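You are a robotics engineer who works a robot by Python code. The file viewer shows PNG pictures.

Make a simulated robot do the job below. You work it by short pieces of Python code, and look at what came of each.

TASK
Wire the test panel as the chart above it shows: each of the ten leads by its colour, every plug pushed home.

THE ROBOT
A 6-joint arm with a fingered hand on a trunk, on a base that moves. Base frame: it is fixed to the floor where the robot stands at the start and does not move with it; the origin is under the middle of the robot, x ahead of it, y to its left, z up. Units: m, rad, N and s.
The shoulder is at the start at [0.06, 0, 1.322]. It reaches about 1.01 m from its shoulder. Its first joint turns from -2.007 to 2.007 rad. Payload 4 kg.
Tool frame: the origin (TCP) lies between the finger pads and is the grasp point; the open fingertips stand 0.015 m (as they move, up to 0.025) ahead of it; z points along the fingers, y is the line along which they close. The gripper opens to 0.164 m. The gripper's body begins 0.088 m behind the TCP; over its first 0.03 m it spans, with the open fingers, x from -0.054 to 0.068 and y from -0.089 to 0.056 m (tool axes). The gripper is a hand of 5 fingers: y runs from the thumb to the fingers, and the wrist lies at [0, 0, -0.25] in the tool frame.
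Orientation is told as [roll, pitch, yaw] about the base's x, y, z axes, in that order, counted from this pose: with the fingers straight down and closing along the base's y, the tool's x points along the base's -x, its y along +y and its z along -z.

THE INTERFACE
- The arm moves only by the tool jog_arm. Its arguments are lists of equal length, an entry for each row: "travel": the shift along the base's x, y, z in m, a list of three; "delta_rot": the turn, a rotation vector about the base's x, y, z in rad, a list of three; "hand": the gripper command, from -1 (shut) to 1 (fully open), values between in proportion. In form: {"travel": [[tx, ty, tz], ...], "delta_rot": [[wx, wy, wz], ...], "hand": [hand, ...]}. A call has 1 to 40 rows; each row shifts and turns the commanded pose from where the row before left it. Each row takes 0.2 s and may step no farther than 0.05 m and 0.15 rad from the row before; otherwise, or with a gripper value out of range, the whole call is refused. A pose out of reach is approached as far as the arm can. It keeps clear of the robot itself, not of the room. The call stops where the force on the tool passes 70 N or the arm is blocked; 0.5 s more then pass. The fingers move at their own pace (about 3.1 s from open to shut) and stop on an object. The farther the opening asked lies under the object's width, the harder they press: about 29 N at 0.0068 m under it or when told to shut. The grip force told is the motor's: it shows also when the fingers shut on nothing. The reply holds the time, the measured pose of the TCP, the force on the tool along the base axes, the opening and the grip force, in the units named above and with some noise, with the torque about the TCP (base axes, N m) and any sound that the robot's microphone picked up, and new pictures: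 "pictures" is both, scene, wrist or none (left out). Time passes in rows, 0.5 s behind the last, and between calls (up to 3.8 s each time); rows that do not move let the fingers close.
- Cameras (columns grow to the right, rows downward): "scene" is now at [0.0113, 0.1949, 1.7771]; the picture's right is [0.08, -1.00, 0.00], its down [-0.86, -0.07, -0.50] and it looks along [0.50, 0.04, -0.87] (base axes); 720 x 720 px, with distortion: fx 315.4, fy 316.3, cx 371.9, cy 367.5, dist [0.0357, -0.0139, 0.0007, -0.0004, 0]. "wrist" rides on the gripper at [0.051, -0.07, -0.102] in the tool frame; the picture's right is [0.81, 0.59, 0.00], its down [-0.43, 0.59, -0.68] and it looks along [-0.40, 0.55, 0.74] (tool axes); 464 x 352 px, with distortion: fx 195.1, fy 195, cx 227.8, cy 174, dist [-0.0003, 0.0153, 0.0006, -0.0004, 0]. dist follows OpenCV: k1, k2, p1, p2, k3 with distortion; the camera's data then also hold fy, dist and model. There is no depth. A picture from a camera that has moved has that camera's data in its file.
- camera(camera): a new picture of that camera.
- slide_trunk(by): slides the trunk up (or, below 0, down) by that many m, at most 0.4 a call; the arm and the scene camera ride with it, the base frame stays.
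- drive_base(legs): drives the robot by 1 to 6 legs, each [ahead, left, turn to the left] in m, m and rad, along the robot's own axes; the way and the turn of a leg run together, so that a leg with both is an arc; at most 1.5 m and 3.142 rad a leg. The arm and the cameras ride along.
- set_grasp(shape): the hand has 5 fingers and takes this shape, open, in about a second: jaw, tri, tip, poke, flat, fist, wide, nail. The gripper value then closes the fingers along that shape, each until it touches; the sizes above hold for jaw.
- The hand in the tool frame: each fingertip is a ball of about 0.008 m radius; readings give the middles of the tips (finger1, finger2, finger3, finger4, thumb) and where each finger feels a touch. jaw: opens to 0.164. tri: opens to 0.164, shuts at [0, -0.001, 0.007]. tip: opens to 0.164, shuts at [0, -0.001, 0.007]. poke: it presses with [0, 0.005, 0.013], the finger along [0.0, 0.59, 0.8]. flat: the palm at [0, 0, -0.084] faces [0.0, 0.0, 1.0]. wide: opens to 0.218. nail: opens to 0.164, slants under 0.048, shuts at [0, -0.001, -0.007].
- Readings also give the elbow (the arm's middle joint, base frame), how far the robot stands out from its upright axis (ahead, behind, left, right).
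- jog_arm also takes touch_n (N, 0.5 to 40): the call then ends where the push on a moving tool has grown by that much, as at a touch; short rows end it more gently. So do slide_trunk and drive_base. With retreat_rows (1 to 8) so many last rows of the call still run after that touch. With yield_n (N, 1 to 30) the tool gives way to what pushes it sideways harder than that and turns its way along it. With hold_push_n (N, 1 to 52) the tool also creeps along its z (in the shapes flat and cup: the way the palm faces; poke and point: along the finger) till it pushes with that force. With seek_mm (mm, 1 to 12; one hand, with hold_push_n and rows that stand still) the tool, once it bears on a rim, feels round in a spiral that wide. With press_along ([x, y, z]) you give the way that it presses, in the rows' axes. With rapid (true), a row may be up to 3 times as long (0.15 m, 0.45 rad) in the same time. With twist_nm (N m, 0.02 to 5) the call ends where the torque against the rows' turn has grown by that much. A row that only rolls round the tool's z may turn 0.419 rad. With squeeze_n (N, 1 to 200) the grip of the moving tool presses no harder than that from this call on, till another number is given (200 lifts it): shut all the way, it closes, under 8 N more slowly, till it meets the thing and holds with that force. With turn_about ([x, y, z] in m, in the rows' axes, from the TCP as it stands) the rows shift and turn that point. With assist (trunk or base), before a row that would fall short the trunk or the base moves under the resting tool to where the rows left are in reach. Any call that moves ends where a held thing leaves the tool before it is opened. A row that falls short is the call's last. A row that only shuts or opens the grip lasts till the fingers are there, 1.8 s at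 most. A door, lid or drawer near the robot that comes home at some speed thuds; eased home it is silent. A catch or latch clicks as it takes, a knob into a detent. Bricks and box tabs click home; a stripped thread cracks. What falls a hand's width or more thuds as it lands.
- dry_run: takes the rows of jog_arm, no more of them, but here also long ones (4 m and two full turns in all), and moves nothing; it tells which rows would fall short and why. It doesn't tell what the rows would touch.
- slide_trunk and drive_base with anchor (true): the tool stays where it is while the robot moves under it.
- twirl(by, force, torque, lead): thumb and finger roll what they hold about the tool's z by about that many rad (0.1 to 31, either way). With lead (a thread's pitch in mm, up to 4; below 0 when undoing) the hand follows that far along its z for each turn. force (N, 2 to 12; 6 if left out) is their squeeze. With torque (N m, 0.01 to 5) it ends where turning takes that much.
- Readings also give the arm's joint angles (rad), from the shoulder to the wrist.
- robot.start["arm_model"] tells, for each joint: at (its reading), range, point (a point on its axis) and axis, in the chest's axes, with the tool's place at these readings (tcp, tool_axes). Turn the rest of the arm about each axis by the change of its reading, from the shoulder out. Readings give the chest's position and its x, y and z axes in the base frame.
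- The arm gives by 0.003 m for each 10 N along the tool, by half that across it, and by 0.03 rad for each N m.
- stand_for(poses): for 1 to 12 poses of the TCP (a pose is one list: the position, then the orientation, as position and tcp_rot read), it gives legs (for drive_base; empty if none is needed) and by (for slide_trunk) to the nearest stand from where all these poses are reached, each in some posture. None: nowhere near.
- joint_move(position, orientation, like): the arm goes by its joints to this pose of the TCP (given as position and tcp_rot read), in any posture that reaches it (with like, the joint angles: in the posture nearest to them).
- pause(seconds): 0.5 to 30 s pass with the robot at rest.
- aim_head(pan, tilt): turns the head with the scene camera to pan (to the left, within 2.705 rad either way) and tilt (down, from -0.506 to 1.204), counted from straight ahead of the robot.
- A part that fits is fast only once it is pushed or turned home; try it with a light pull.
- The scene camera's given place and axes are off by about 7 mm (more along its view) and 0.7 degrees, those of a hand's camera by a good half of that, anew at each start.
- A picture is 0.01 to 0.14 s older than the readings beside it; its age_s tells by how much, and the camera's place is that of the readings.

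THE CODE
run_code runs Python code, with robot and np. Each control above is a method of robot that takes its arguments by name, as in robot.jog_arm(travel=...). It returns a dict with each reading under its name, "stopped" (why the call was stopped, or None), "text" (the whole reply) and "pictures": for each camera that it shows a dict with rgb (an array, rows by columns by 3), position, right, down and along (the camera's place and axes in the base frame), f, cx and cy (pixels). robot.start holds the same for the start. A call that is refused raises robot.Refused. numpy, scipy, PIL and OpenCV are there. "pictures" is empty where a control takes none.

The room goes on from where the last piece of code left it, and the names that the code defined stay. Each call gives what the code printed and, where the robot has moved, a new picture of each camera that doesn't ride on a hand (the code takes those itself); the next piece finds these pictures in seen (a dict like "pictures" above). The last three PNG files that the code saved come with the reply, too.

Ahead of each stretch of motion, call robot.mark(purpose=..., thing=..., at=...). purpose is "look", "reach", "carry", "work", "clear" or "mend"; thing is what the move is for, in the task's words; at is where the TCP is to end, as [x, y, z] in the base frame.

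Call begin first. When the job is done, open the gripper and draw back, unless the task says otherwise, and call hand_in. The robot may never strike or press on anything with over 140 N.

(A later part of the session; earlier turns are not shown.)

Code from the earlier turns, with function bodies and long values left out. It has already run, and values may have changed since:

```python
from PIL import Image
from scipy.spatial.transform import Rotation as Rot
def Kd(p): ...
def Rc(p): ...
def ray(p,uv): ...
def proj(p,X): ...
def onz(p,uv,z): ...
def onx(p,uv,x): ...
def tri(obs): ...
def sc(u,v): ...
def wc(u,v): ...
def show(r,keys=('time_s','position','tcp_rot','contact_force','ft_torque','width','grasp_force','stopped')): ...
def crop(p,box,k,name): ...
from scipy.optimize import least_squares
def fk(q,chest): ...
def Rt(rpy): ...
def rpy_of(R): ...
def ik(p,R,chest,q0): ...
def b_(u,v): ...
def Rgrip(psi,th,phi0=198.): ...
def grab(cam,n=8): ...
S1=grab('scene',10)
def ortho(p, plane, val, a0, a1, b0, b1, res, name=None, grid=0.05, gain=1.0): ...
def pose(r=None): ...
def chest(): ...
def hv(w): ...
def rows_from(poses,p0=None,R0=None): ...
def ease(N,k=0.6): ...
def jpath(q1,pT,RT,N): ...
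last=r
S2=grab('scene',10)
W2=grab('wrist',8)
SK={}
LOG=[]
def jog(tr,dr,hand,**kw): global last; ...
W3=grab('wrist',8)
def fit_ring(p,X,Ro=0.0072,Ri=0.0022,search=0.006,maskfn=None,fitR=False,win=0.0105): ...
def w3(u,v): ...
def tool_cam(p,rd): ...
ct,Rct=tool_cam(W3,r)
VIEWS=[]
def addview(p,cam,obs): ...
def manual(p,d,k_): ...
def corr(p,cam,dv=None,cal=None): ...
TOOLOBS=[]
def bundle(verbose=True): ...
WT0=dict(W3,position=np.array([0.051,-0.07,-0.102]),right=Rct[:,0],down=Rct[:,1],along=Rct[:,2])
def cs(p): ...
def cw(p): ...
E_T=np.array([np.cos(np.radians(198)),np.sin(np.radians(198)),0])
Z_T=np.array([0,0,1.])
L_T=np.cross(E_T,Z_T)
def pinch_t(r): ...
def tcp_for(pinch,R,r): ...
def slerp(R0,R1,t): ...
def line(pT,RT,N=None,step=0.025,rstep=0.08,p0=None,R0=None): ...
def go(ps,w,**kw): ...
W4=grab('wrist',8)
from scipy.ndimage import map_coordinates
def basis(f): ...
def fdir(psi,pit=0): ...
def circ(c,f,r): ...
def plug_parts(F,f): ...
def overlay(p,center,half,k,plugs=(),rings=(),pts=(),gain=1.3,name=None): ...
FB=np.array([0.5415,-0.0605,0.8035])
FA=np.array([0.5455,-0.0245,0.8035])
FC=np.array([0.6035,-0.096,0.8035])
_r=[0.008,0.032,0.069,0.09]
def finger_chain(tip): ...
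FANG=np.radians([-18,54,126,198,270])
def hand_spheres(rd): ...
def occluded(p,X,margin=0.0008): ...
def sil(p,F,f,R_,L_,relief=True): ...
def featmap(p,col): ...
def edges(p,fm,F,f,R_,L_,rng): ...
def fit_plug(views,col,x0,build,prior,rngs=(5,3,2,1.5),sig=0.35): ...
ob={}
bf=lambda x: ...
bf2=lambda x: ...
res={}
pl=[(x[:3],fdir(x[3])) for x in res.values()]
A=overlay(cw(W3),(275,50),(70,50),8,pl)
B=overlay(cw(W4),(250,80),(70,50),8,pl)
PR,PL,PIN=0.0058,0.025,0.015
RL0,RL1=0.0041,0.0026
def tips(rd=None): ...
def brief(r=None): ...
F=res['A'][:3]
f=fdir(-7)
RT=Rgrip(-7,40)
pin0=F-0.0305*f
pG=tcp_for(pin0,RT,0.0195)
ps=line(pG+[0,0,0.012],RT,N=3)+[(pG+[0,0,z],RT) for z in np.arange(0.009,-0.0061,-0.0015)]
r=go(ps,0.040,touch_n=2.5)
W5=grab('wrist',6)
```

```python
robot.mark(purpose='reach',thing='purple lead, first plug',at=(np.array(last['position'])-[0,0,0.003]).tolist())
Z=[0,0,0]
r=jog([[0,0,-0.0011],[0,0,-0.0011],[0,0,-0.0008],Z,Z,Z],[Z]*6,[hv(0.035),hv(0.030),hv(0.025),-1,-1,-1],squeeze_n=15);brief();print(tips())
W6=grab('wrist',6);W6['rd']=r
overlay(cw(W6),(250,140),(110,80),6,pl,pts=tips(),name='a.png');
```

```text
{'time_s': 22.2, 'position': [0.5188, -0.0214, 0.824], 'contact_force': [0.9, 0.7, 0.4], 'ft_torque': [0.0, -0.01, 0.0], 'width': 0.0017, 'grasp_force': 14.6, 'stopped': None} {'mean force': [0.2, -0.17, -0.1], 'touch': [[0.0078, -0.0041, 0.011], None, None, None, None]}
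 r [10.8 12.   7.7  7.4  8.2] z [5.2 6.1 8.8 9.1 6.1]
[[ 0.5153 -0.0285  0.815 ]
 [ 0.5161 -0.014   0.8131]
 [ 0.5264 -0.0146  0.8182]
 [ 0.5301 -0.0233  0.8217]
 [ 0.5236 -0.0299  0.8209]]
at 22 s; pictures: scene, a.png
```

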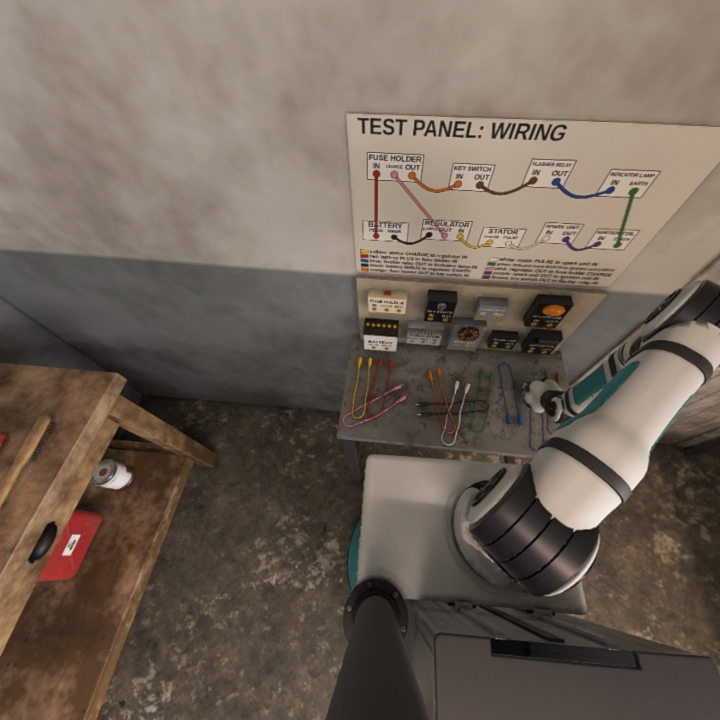

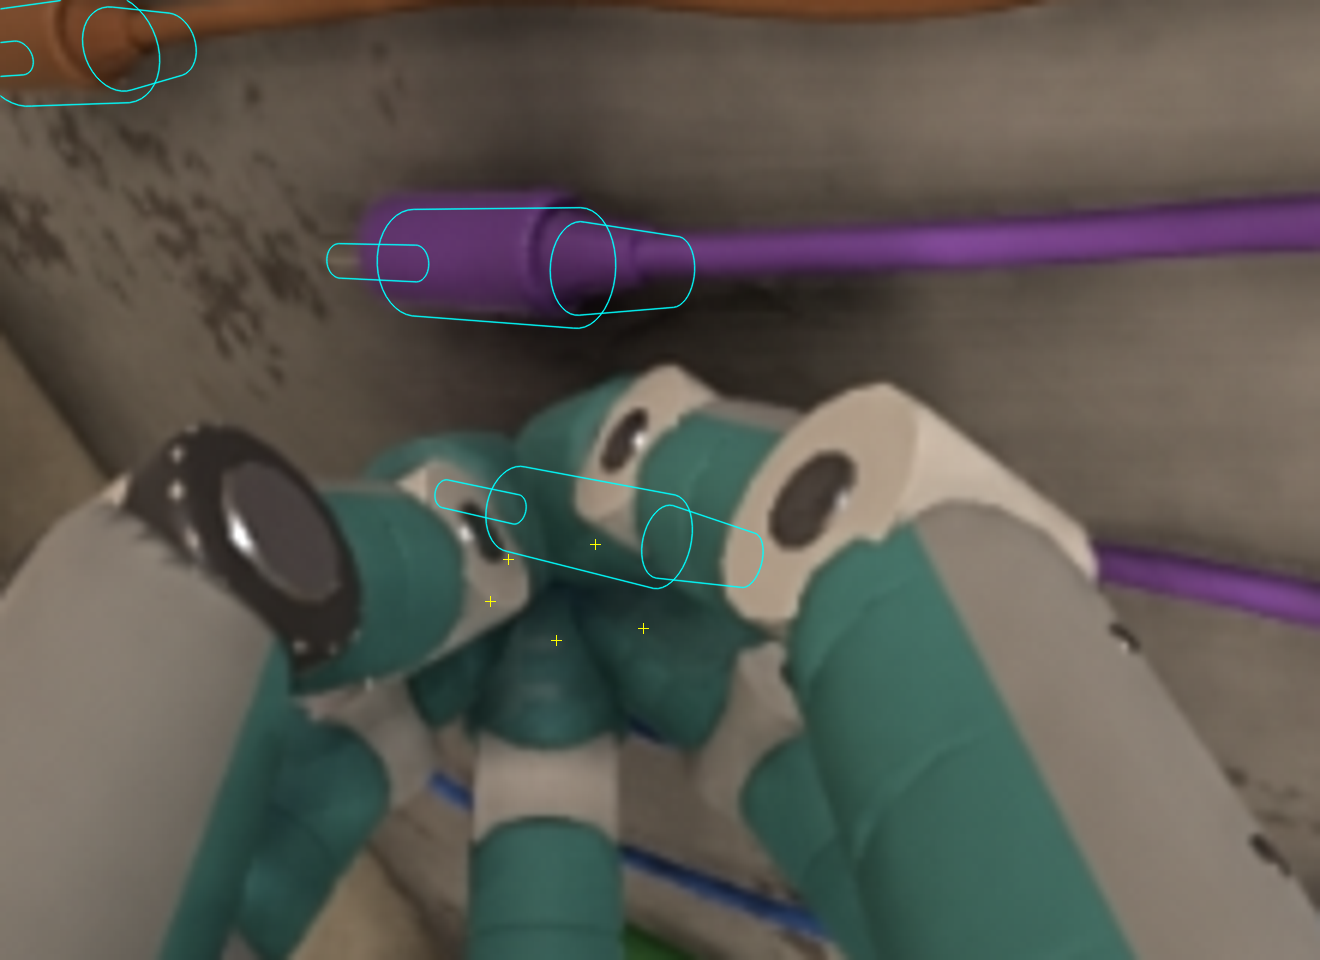

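```python
RT=Rgrip(-7,42)
pin0=F-0.020*f;pin0[2]=0.8085
pG=tcp_for(pin0,RT,0.0235);pG[2]=tcp_for(pin0,RT,0.030)[2]+0.002;print(pG)
robot.mark(purpose='mend',thing='purple lead, first plug',at=pG.tolist())
p0,R0=pose()
ps=[(p0+[0,0,0.003],R0),(p0+[0,0,0.006],R0),(p0+[0,0,0.008],R0),(p0+[0,0,0.009],R0)]+line(pG,RT,N=3,p0=p0+[0,0,0.009],R0=R0)
r=go(ps,[0.01,0.02,0.032,0.044,0.044,0.044,0.044]);brief();print(tips())
W7=grab('wrist',6);W7['rd']=r
overlay(cw(W7),(250,140),(110,80),6,pl,pts=tips(),name='a.png');
bt=lambda x:(np.r_[x[:2],ZP],fdir(x[2]),PR,PL)
ZP=0.8055
for W in (W5,W7): print(fit_plug([cw(W)],'purple',[F[0],F[1],-7],bt,[.004,.004,4]))
```

```text
[ 0.5311 -0.022   0.8319]
{'time_s': 23.9, 'position': [0.5313, -0.0205, 0.8323], 'contact_force': [0.5, -0.3, 0.4], 'ft_torque': [0.04, 0.0, 0.01], 'width': 0.0433, 'grasp_force': 0.0, 'stopped': None} {}
 r [29.8 30.  30.4 29.3 29.8] z [6.9 7.1 6.2 7.7 5.4]
[[ 0.5159 -0.0359  0.8108]
 [ 0.5205 -0.0012  0.8109]
 [ 0.5464  0.0065  0.8345]
 [ 0.558  -0.0238  0.8463]
 [ 0.5383 -0.0499  0.8345]]
(array([ 0.5397, -0.0248, -6.4626]), array([0.0002, 0.0001, 0.4151]), [30], 0.09)
(array([ 0.5432, -0.0261, -7.4417]), array([0.0002, 0.0001, 0.435 ]), [26], 0.08)
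at 24 s; pictures: scene, a.png
```

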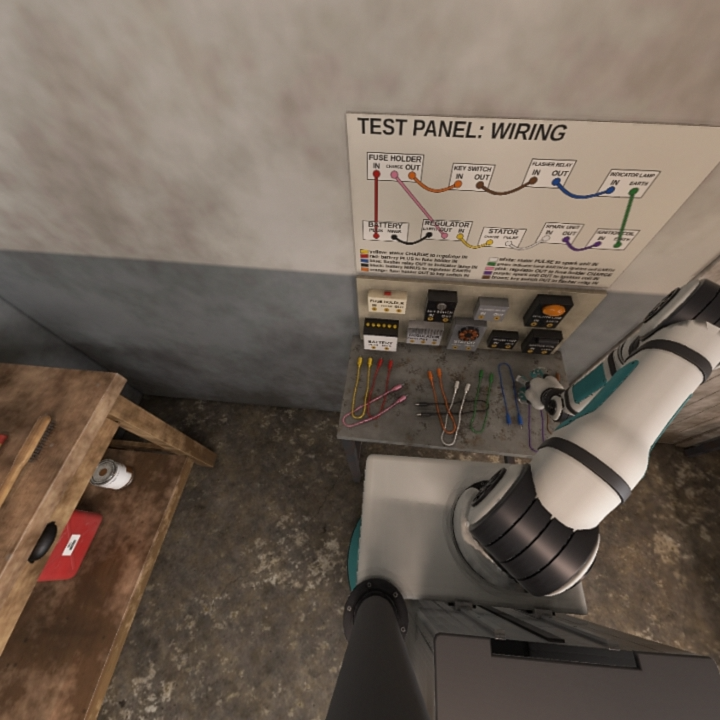

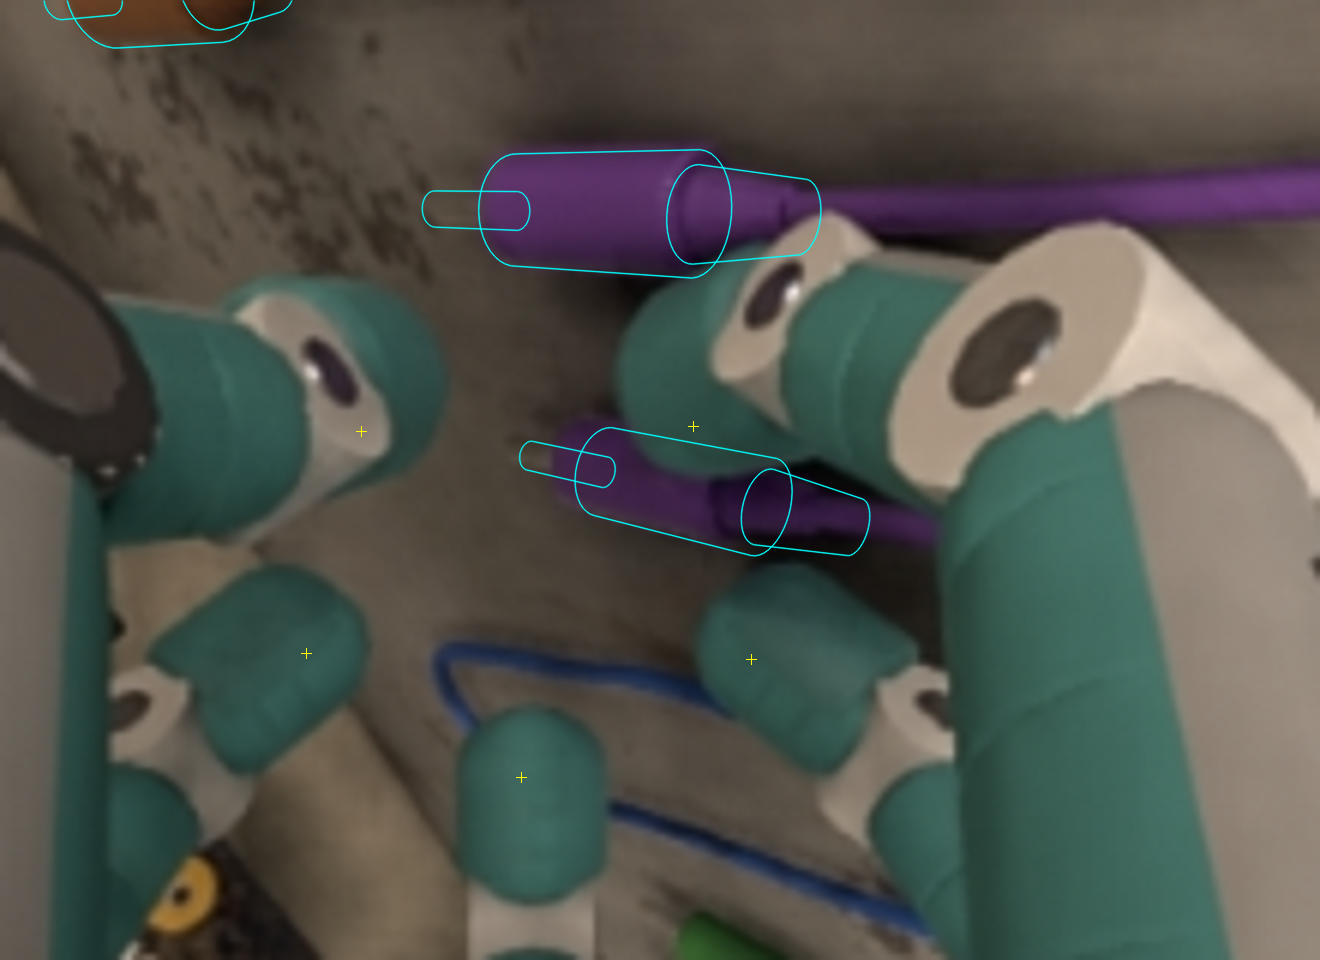

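```python
CMD=[pG.copy(),RT.copy()]
def go(ps,w,**kw):
    tr,dr=rows_from(ps,*CMD)
    h=[hv(w)]*len(tr) if np.isscalar(w) else [hv(x) for x in w]
    r=jog(tr,dr,h,**kw)
    if r['stopped'] or 'hold_push_n' in kw or 'yield_n' in kw:
        CMD[0]=np.array(r['position']);
        if not np.allclose(np.array(dr),0,atol=1e-6): CMD[1]=Rt(r['tcp_rot'])
    else:
        CMD[0]=ps[-1][0].copy();CMD[1]=ps[-1][1].copy()
    print('   cmd-meas mm',np.round((CMD[0]-r['position'])*1e3,1),'rot mrad',np.round(Rot.from_matrix(CMD[1]@Rt(r['tcp_rot']).T).as_rotvec()*1e3,0))
    return r
def line(pT,RT,N=None,step=0.025,rstep=0.08,p0=None,R0=None):
    if p0 is None: p0,R0=CMD
    if N is None: N=int(max(2,np.ceil(1.3*max(np.linalg.norm(pT-p0)/step,np.linalg.norm(Rot.from_matrix(RT@R0.T).as_rotvec())/rstep))))
    return [(p0+(pT-p0)*t,slerp(R0,RT,t)) for t in ease(N)]
p1=CMD[0]+[0.0012,-0.0035,0]
robot.mark(purpose='reach',thing='purple lead, first plug',at=(p1-[0,0,0.005]).tolist())
r=go([(p1,RT)]+[(p1-[0,0,z],RT) for z in np.arange(0.001,0.0071,0.001)],0.044,touch_n=2.5);brief();print(tips())
W8=grab('wrist',6);W8['rd']=r
print(fit_plug([cw(W8)],'purple',[0.5432,-0.0261,-7.4],bt,[.004,.004,4]))
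p1=CMD[0].copy()
r=go([(p1-[0,0,z],RT) for z in (0.0012,0.0025,0.0035,0.0035,0.0035,0.0035)],[0.039,0.034,0.029,0.024,0.024,0.024],squeeze_n=15);brief();print(tips())
W9=grab('wrist',6);W9['rd']=r
overlay(cw(W8),(250,140),(110,80),6,pts=tips(W8['rd']),name='a.png');overlay(cw(W9),(250,140),(110,80),6,pts=tips(),name='b.png');
```

```text
cmd-meas mm [0. 0. 0.] rot mrad [-0.  2. -2.]
{'time_s': 25.7, 'position': [0.5336, -0.024, 0.829], 'contact_force': [-0.2, 0.4, 0.4], 'ft_torque': [-0.04, 0.03, 0.03], 'width': 0.0439, 'grasp_force': 0.2, 'stopped': "stopped in row 6: the force on the tool changed by as much as was asked; the commanded pose now lies on the row's line, as far along as the tool got"} {'touch': [[0.0354, -0.0071, 0.0097], None, None, None, None], 'stopped in row 6': "the force on the tool changed by as much as was asked; the commanded pose now lies on the row's line, as far along as the tool got"}
 r [29.5 30.  31.1 29.3 29.8] z [6.2 7.1 6.2 7.7 5.4]
[[ 0.518  -0.0395  0.8083]
 [ 0.5227 -0.0047  0.8076]
 [ 0.5476  0.0045  0.8301]
 [ 0.5603 -0.0273  0.843 ]
 [ 0.5406 -0.0534  0.8312]]
(array([ 0.5431, -0.0268, -6.6511]), array([0.0002, 0.0001, 0.4331]), [29], 0.11)
   cmd-meas mm [ 0.4  0.6 -1.5] rot mrad [-1.  4. -2.]
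{'time_s': 27.3, 'position': [0.5332, -0.0246, 0.827], 'contact_force': [0.7, 0.0, 1.1], 'ft_torque': [-0.03, -0.02, 0.01], 'width': 0.0237, 'grasp_force': 0.1, 'stopped': None} {'mean force': [0.2, -0.18, -0.17], 'touch': [[0.0188, 0.0005, 0.0104], [0.0159, 0.0106, 0.0093], None, None, None]}
 r [21.4 20.3 18.5 19.5 20.5] z [7.6 6.7 5.5 6.9 6.6]
[[ 0.5241 -0.0364  0.8098]
 [ 0.5272 -0.0115  0.8112]
 [ 0.5427 -0.0078  0.8263]
 [ 0.552  -0.0276  0.835 ]
 [ 0.5396 -0.0451  0.8261]]
at 27 s; pictures: scene, a.png, b.png
```

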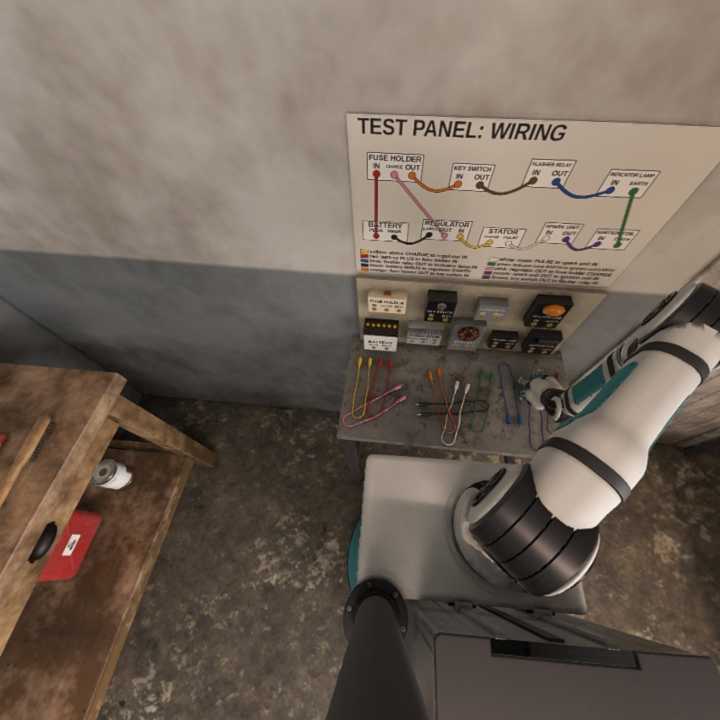

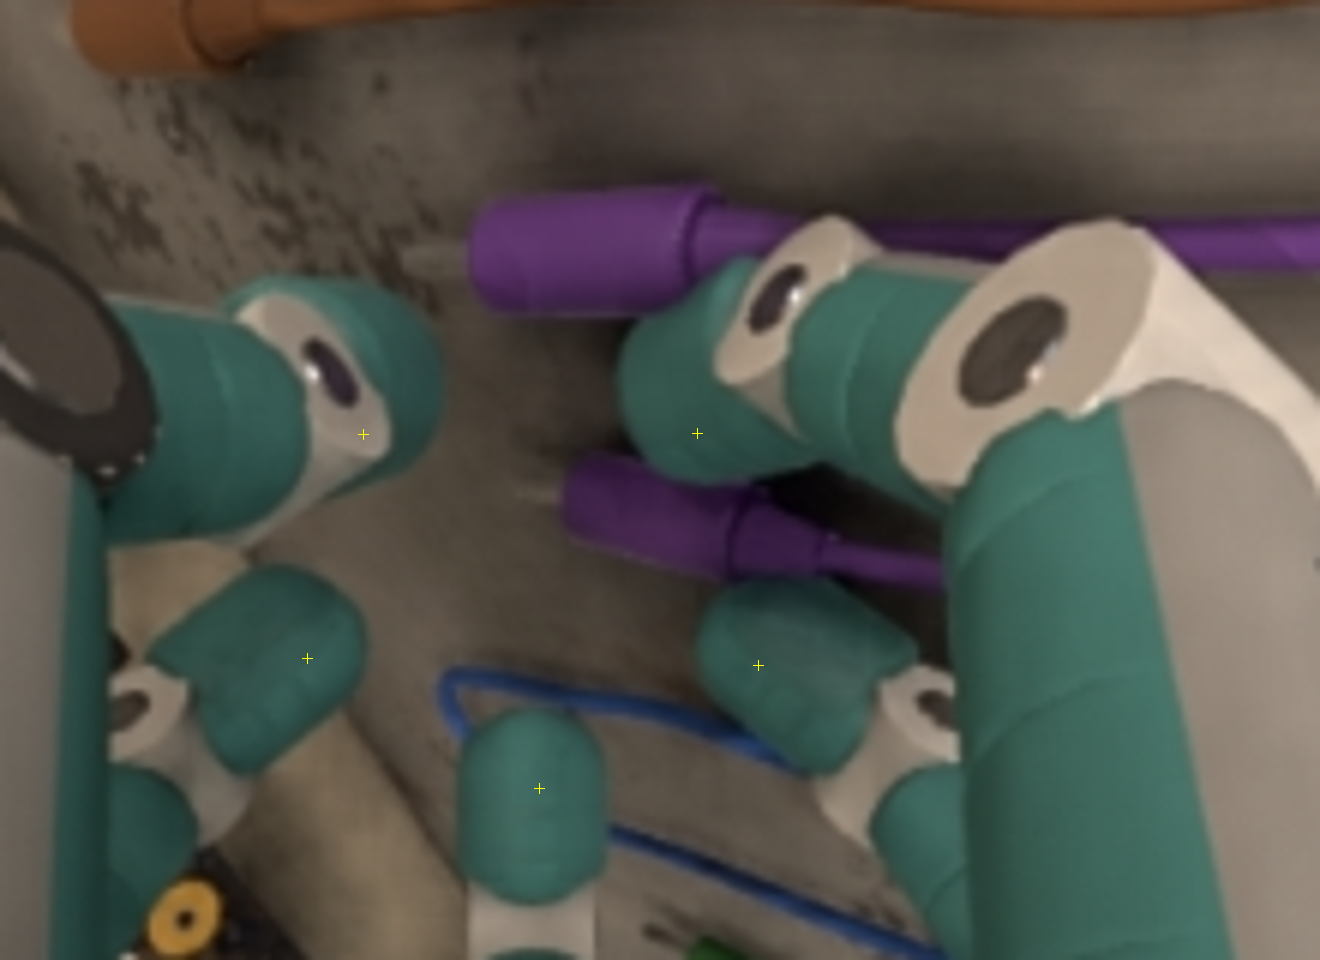

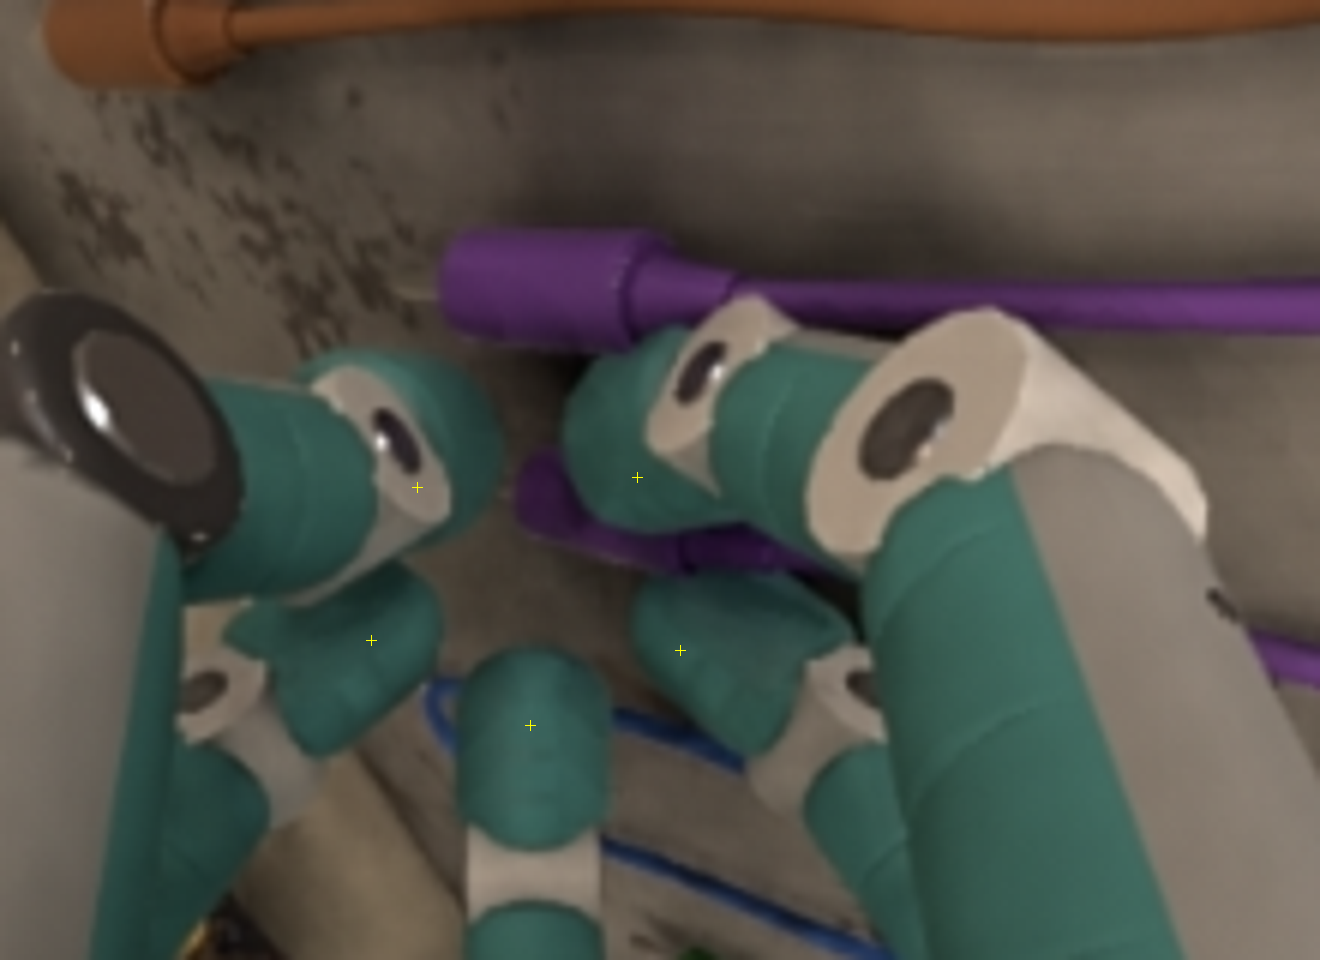

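```python
p1=CMD[0].copy()
robot.mark(purpose='reach',thing='purple lead, first plug',at=(p1-[0,0,0.002]).tolist())
r=go([(p1-[0,0,z],RT) for z in (0.001,0.002,0.0025,0.0025,0.0025)],0.024);brief();print(tips()[:2])
p1=CMD[0].copy()
r=go([(p1,RT)]*4,0.017,squeeze_n=200);brief();print(tips()[:2])
W10=grab('wrist',4);W10['rd']=r
overlay(cw(W10),(250,140),(110,80),6,pts=tips(),name='a.png');
```

```text
cmd-meas mm [ 2.2  1.1 -1.8] rot mrad [ 0.  3. -1.]
{'time_s': 28.9, 'position': [0.5314, -0.0251, 0.8248], 'contact_force': [-0.3, 0.1, 2.7], 'ft_torque': [-0.01, 0.05, 0.0], 'width': 0.0245, 'grasp_force': 0.1, 'stopped': None} {'mean force': [0.29, 0.22, 2.58], 'touch': [[0.0198, -0.0008, 0.0091], [0.0166, 0.0134, 0.0099], None, None, None]}
 r [18.7 19.2 18.5 19.7 20.5] z [6.5 6.4 5.5 7.3 6.6]
[[ 0.5233 -0.0351  0.8098]
 [ 0.5257 -0.0128  0.8097]]
   cmd-meas mm [ 1.8  1.2 -1.6] rot mrad [-1.  4. -4.]
{'time_s': 31.1, 'position': [0.5318, -0.0252, 0.8246], 'contact_force': [0.7, 0.5, 2.1], 'ft_torque': [0.0, -0.02, 0.02], 'width': 0.0179, 'grasp_force': 0.0, 'stopped': None} {'mean force': [0.03, -0.1, 0.53], 'touch': [[0.0154, 0.0003, 0.0078], [0.0129, 0.0096, 0.0073], None, None, None]}
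 r [16.2 17.6 16.3 15.7 15.5] z [5.7 7.  6.4 5.3 5.1]
[[ 0.5254 -0.0352  0.8122]
 [ 0.528  -0.0132  0.8104]]
at 31 s; pictures: scene, a.png
```

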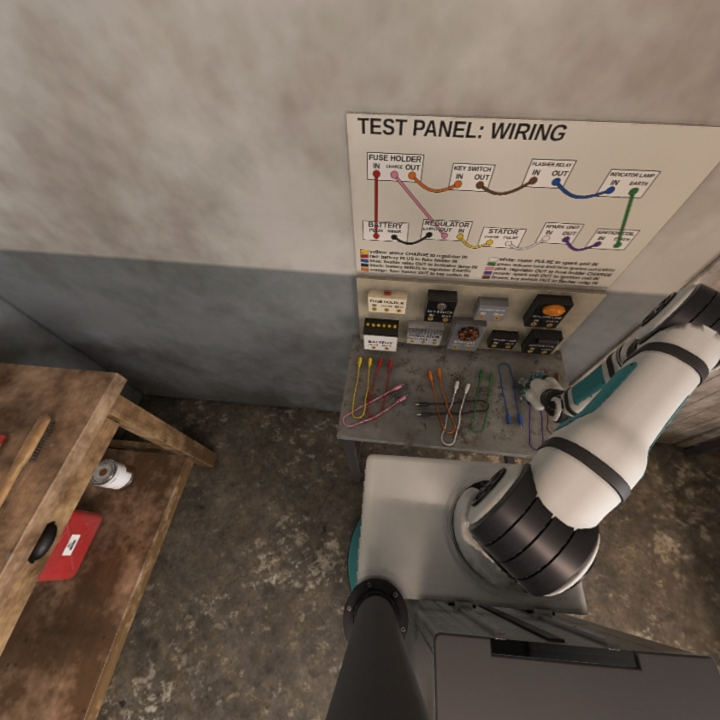

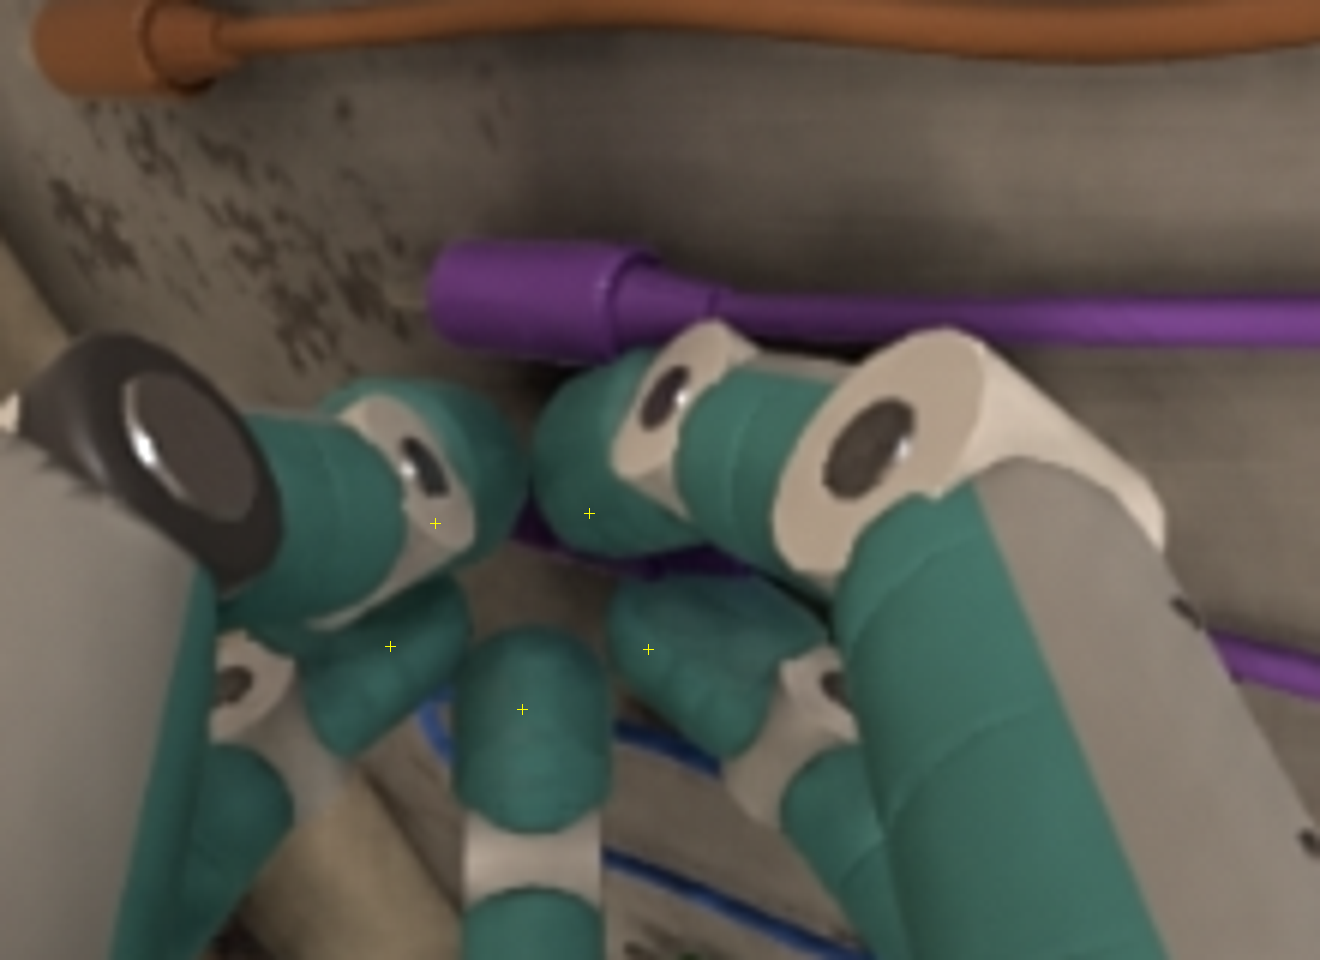

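```python
p1=CMD[0].copy()
robot.mark(purpose='carry',thing='purple lead, first plug',at=(p1+[0,0,0.045]).tolist())
r=go([(p1+[0,0,z],RT) for z in (0.004,0.011,0.02,0.03,0.039,0.045)],0.017);brief();print(tips()[:2]);print(r['fingertips'])
W11=grab('wrist',6);W11['rd']=r
overlay(cw(W11),(280,160),(170,110),4,pts=tips(),name='a.png');
S5=grab('scene',6);crop(S5,(490,340,590,460),8,'b.png');
```

```text
cmd-meas mm [-0.7 -0.7 -0.7] rot mrad [-1.  4. -4.]
{'time_s': 32.9, 'position': [0.5343, -0.0233, 0.8687], 'contact_force': [0.1, -0.7, 0.1], 'ft_torque': [0.05, 0.0, 0.06], 'width': 0.0174, 'grasp_force': 0.0, 'stopped': None} {'touch': [[0.0162, 0.0001, 0.0092], [0.0132, 0.0097, 0.0079], None, None, None]}
 r [16.8 16.4 16.7 16.1 18. ] z [7.4 6.3 5.4 5.6 6.9]
[[ 0.5285 -0.0334  0.8545]
 [ 0.5306 -0.0121  0.8556]]
[[0.0156, -0.0062, 0.0074], [0.0086, 0.014, 0.0063], [-0.0095, 0.0137, 0.0054], [-0.0155, -0.0043, 0.0056], [0.0001, -0.018, 0.0069]]
at 33 s; pictures: scene, a.png, b.png
```

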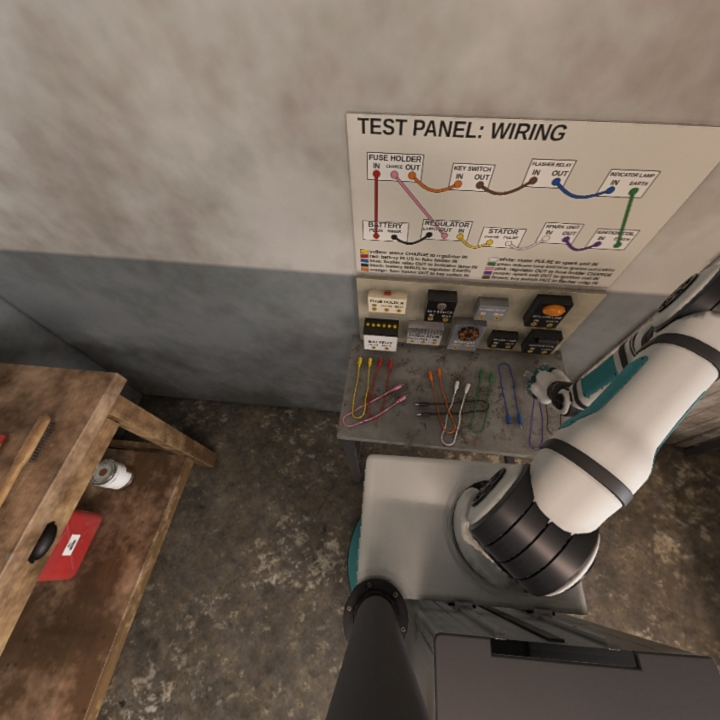

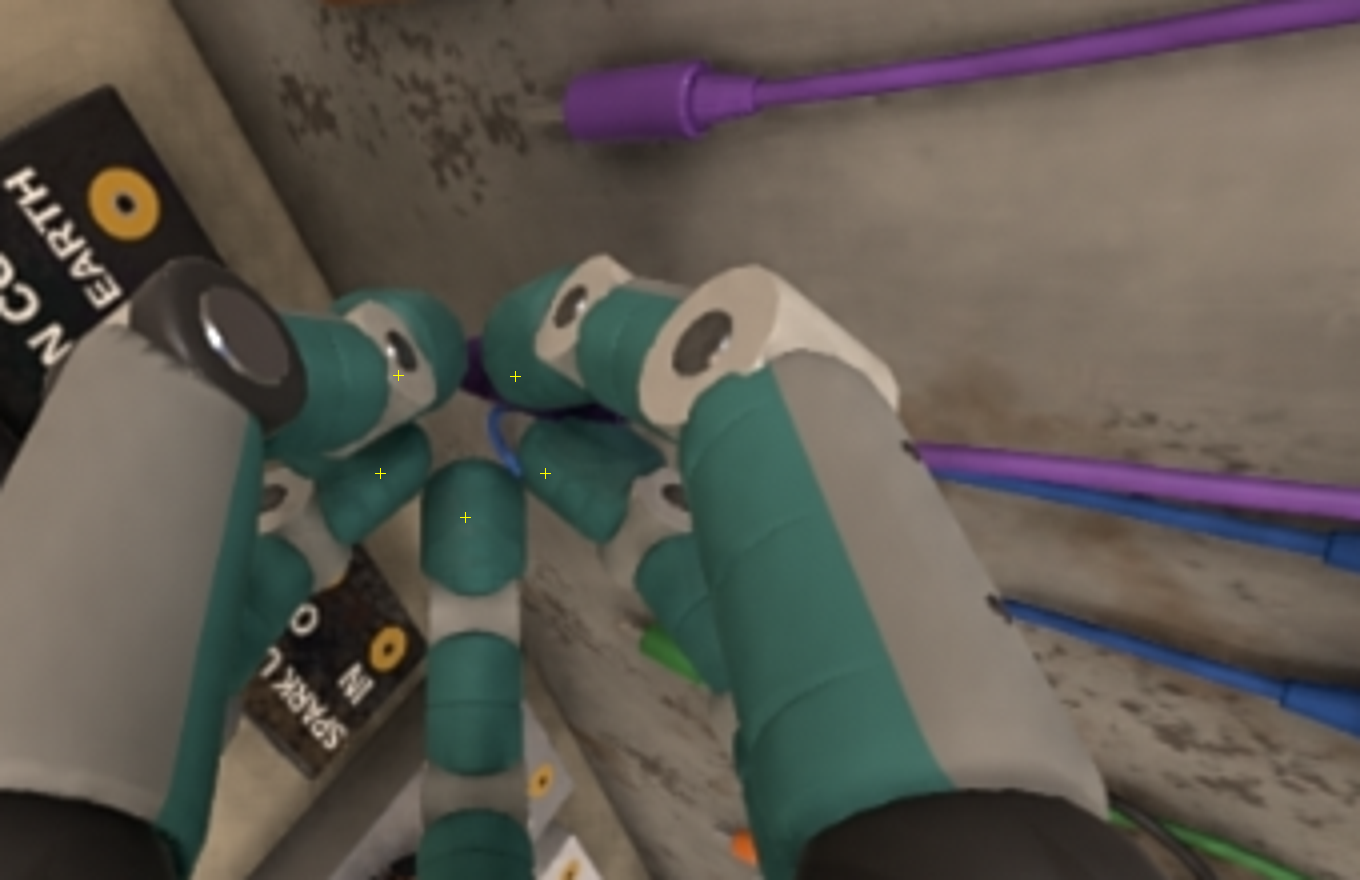

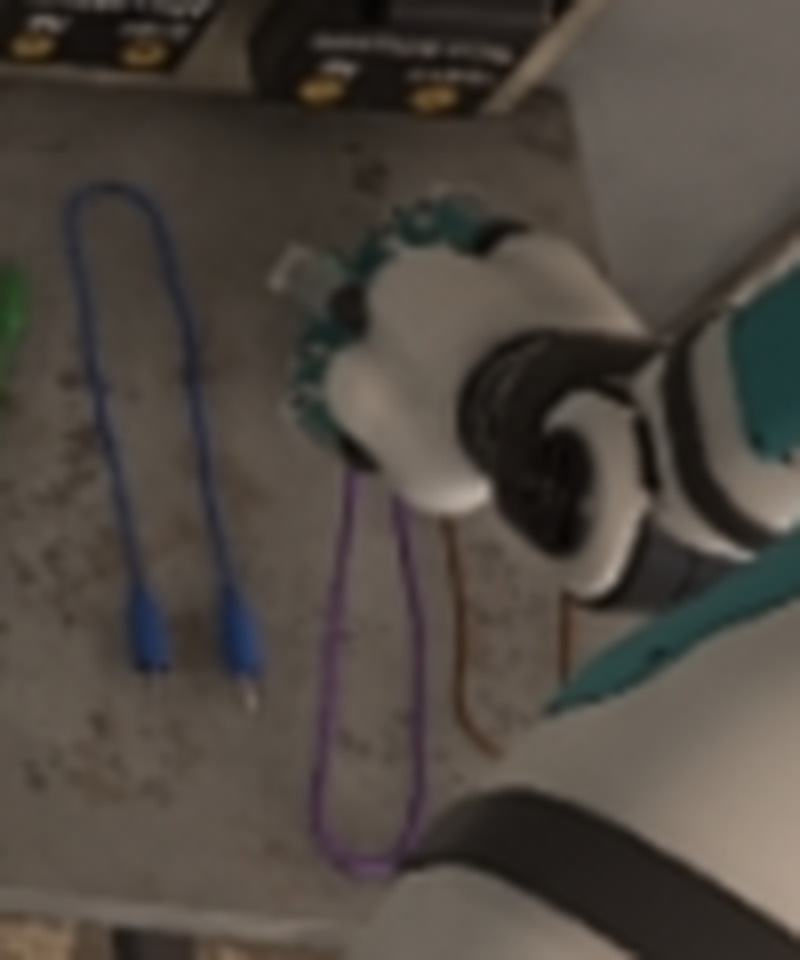

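```python
def toolview(W):
    return dict(cw(WT0),rgb=W['rgb'],rgbf=W['rgbf'],rd=dict(W['rd'],position=[0,0,0],tcp_rot=rpy_of(np.eye(3)).tolist()))
def inhand(pe,pl_,pz,al,yaw,a):
    al,yaw=np.radians([al,yaw]);f=(np.cos(al)*E_T+np.sin(al)*Z_T)*np.cos(yaw)+np.sin(yaw)*L_T
    P=pe*E_T+pl_*L_T+pz*Z_T
    return P+a*f,f
def basis(f):
    k=np.array([0,0,1.]) if abs(f[2])<0.9 else np.array([0,1.,0])
    a=np.cross(f,k);a/=np.linalg.norm(a);return a,np.cross(a,f)
ims=[]
for W in (W8,W9,W10,W11):
    tp=W['rd']['touch'];
    if tp[1] is not None:
        m=(np.array(tp[0])+tp[1])/2;print('mid touch e,l,z',m@E_T,m@L_T,m[2])
    o=fit_plug([cw(W)],'purple',[0.5455,-0.0268,-7],bt,[.004,.004,4]) if W is not W11 else None
    if o: 
        P,R=pose(W['rd']);Ft=R.T@(np.r_[o[0][:2],ZP]-P);ft=R.T@fdir(o[0][2]);print(o,'front e,l,z',Ft@E_T,Ft@L_T,Ft[2])
    tv=toolview(W);tv['rgbf']=255*(tv['rgbf']/255)**0.6
    ims.append(overlay(tv,(245,142),(36,22),10,[(Ft,ft)],gain=1.1))
Image.fromarray(np.vstack([np.hstack(ims[:2]),np.hstack(ims[2:])])).save('a.png')
```

```text
(array([ 0.5431, -0.0268, -6.6235]), array([0.0002, 0.0001, 0.4322]), [29], 0.11) front e,l,z -0.008487158038039825 -0.001689471399840899 0.02400859806618317
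mid touch e,l,z -0.018215874876501875 -8.308118696723253e-05 0.00985
(array([ 0.5473, -0.0293, -6.5175]), array([0.0002, 0.0001, 0.4646]), [24], 0.09) front e,l,z -0.003683176702155569 -0.0030056181180209943 0.025688602829035036
mid touch e,l,z -0.014987083827732412 0.0003351392852555065 0.007549999999999999
(array([ 0.5466, -0.0317, -8.0115]), array([0.0015, 0.0018, 3.515 ]), [5], 0.19) front e,l,z -0.0013708618065314758 -0.004767212495628809 0.024543303052638507
mid touch e,l,z -0.015494714061976 0.00011762711253452756 0.00855
at 33 s; pictures: a.png
```

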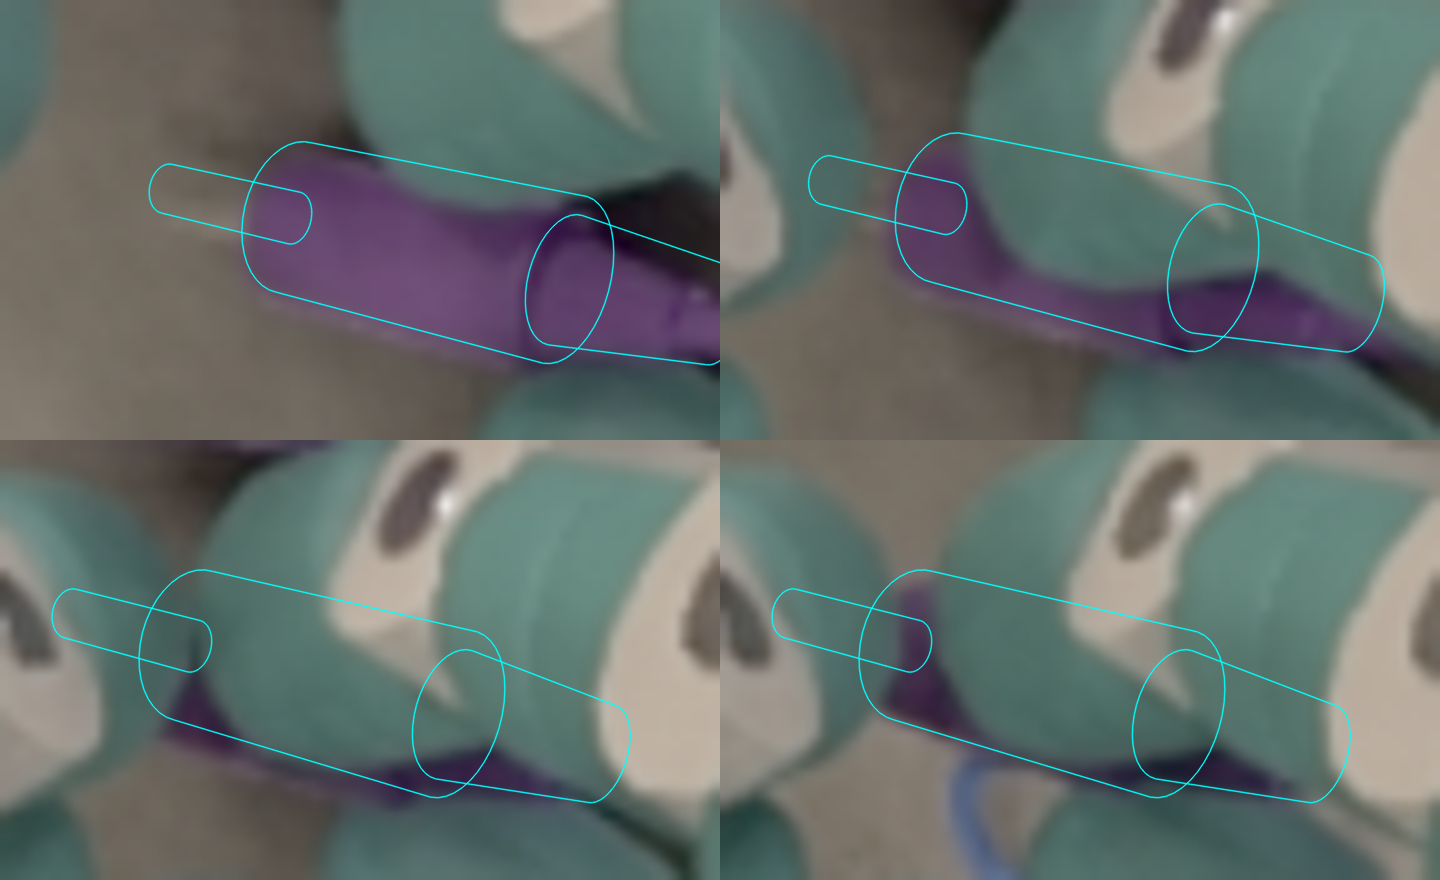

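```python
HE=[]
for W in (W3,W4,W5,W6,W7,W8,W9,W10,W11):
    c,R_=tool_cam(W,W['rd']);HE.append((c,R_));print(c*1e3,Rot.from_matrix(Rct.T@R_).as_rotvec()*1e3)
for rd in LOG[-8:]:
    p_,R_,_=fk(rd['joint angles'],np.array(rd['chest position']));P,R=pose(rd)
    Rch=np.array(rd['chest axes']).T;p_=np.array(rd['chest position'])+Rch@(p_-rd['chest position']);R_=Rch@R_
    print((p_-P)*1e3,Rot.from_matrix(R_@R.T).as_rotvec()*1e3)
for W in (W5,W6,W7,W8):
    print(fit_plug([cw(W)],'purple',[0.538,-0.060,-7],lambda x:(np.r_[x[:2],0.804],fdir(x[2]),PR,PL),[.004,.004,4]))
```

```text
[  50.3024  -70.0638 -101.2092] [0. 0. 0.]
[  50.8516  -68.7307 -101.9796] [-1.2912  1.2628 -0.3985]
[  51.245   -70.8783 -102.4445] [ 0.9757 -0.5226 -0.8192]
[  49.4536  -71.3526 -102.3644] [ 2.0304 -0.6898  0.7719]
[  52.2458  -70.899  -103.2634] [-1.039   0.2899 -0.5717]
[  51.4457  -70.2352 -101.5252] [ 1.2991 -1.3847 -1.9415]
[  52.0988  -69.9722 -101.7957] [ 1.5586 -0.6542 -2.5404]
[  52.4624  -68.0157 -100.2245] [ 2.4246 -2.5604 -1.1374]
[  53.1299  -69.0035 -101.606 ] [ 2.2783 -1.8035  0.6443]
[-1.2272 -1.9153  0.6349] [4.3898 0.3712 1.8252]
[ 0.9353 -1.7957  1.8845] [ 1.265  -1.0024 -0.6524]
[-1.0261 -3.2369  0.5256] [ 3.0041 -1.1852 -0.3593]
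[-1.1395 -2.6013  0.6316] [ 3.1637 -1.6428  0.1559]
[-1.2563 -2.6468 -0.7848] [ 1.1185 -1.1025  0.1536]
[ 0.344  -2.0915 -0.0278] [ 2.7189 -1.3027  0.6934]
[ 0.5749 -2.1171 -0.3159] [ 1.6597 -2.3574 -1.7562]
[-2.257 -1.762 -0.723] [ 2.7477  0.4359 -0.8803]
(array([ 0.5379, -0.0596, -7.1456]), array([0.0002, 0.0001, 0.2375]), [39], 0.1)
(array([ 0.5399, -0.0609, -7.0506]), array([0.0002, 0.0001, 0.2431]), [39], 0.13)
(array([ 0.5373, -0.0593, -6.395 ]), array([0.0001, 0.0001, 0.3557]), [39], 0.1)
(array([ 0.5419, -0.0586, -1.7396]), array([0.0002, 0.0001, 0.3255]), [34], 0.21)
at 33 s; pictures: none, as the robot has not moved
```

```python
PSI=-1.5;NRM=fdir(PSI)
def tvec(e,l,z): return e*E_T+l*L_T+z*Z_T
tip_t=tvec(0.010,0,0.0357)
RT=Rgrip(PSI,53)
pT=SK['spOUT']-0.012*NRM-RT@tip_t;print(SK['spOUT'],pT)
robot.mark(purpose='carry',thing='purple lead to spark unit OUT',at=pT.tolist())
r=go(line(pT,RT,N=9),0.017);brief();print(tips())
def wgrab(n=5):
    W=grab('wrist',n);W['rd']=last;return W
W12=wgrab()
overlay(cw(W12),(232,176),(232,176),3,rings=SK.values(),name='a.png');
def zoom(W,plugs=(),rings=(),c=(238,142),h=(45,32),k=12,name=None,g=0.6,pts=()):
    V=dict(W);V['rgbf']=255*(W['rgbf']/255)**g
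    return overlay(V,c,h,k,plugs,rings,pts,gain=1.1,name=name)
zoom(cw(W12),rings=[SK['spOUT']],name='b.png');
```

```text
[0.6518 0.0499 0.8653] [0.6052 0.0511 0.8788]
   cmd-meas mm [ 0.6 -0.9 -1.9] rot mrad [ 4. -2.  3.]
{'time_s': 35.1, 'position': [0.6046, 0.052, 0.8807], 'contact_force': [0.1, -0.2, -0.2], 'ft_torque': [0.02, 0.02, 0.03], 'width': 0.0174, 'grasp_force': 0.0, 'stopped': None} {'touch': [[0.0153, -0.0003, 0.0091], [0.0135, 0.0092, 0.0086], None, None, None]}
 r [16.8 17.1 16.7 16.1 18. ] z [7.4 7.3 5.4 5.6 6.9]
[[0.6024 0.0413 0.866 ]
 [0.6024 0.0623 0.8653]
 [0.6123 0.0678 0.8812]
 [0.6188 0.0523 0.8901]
 [0.6129 0.0346 0.881 ]]
at 35 s; pictures: scene, a.png, b.png
```

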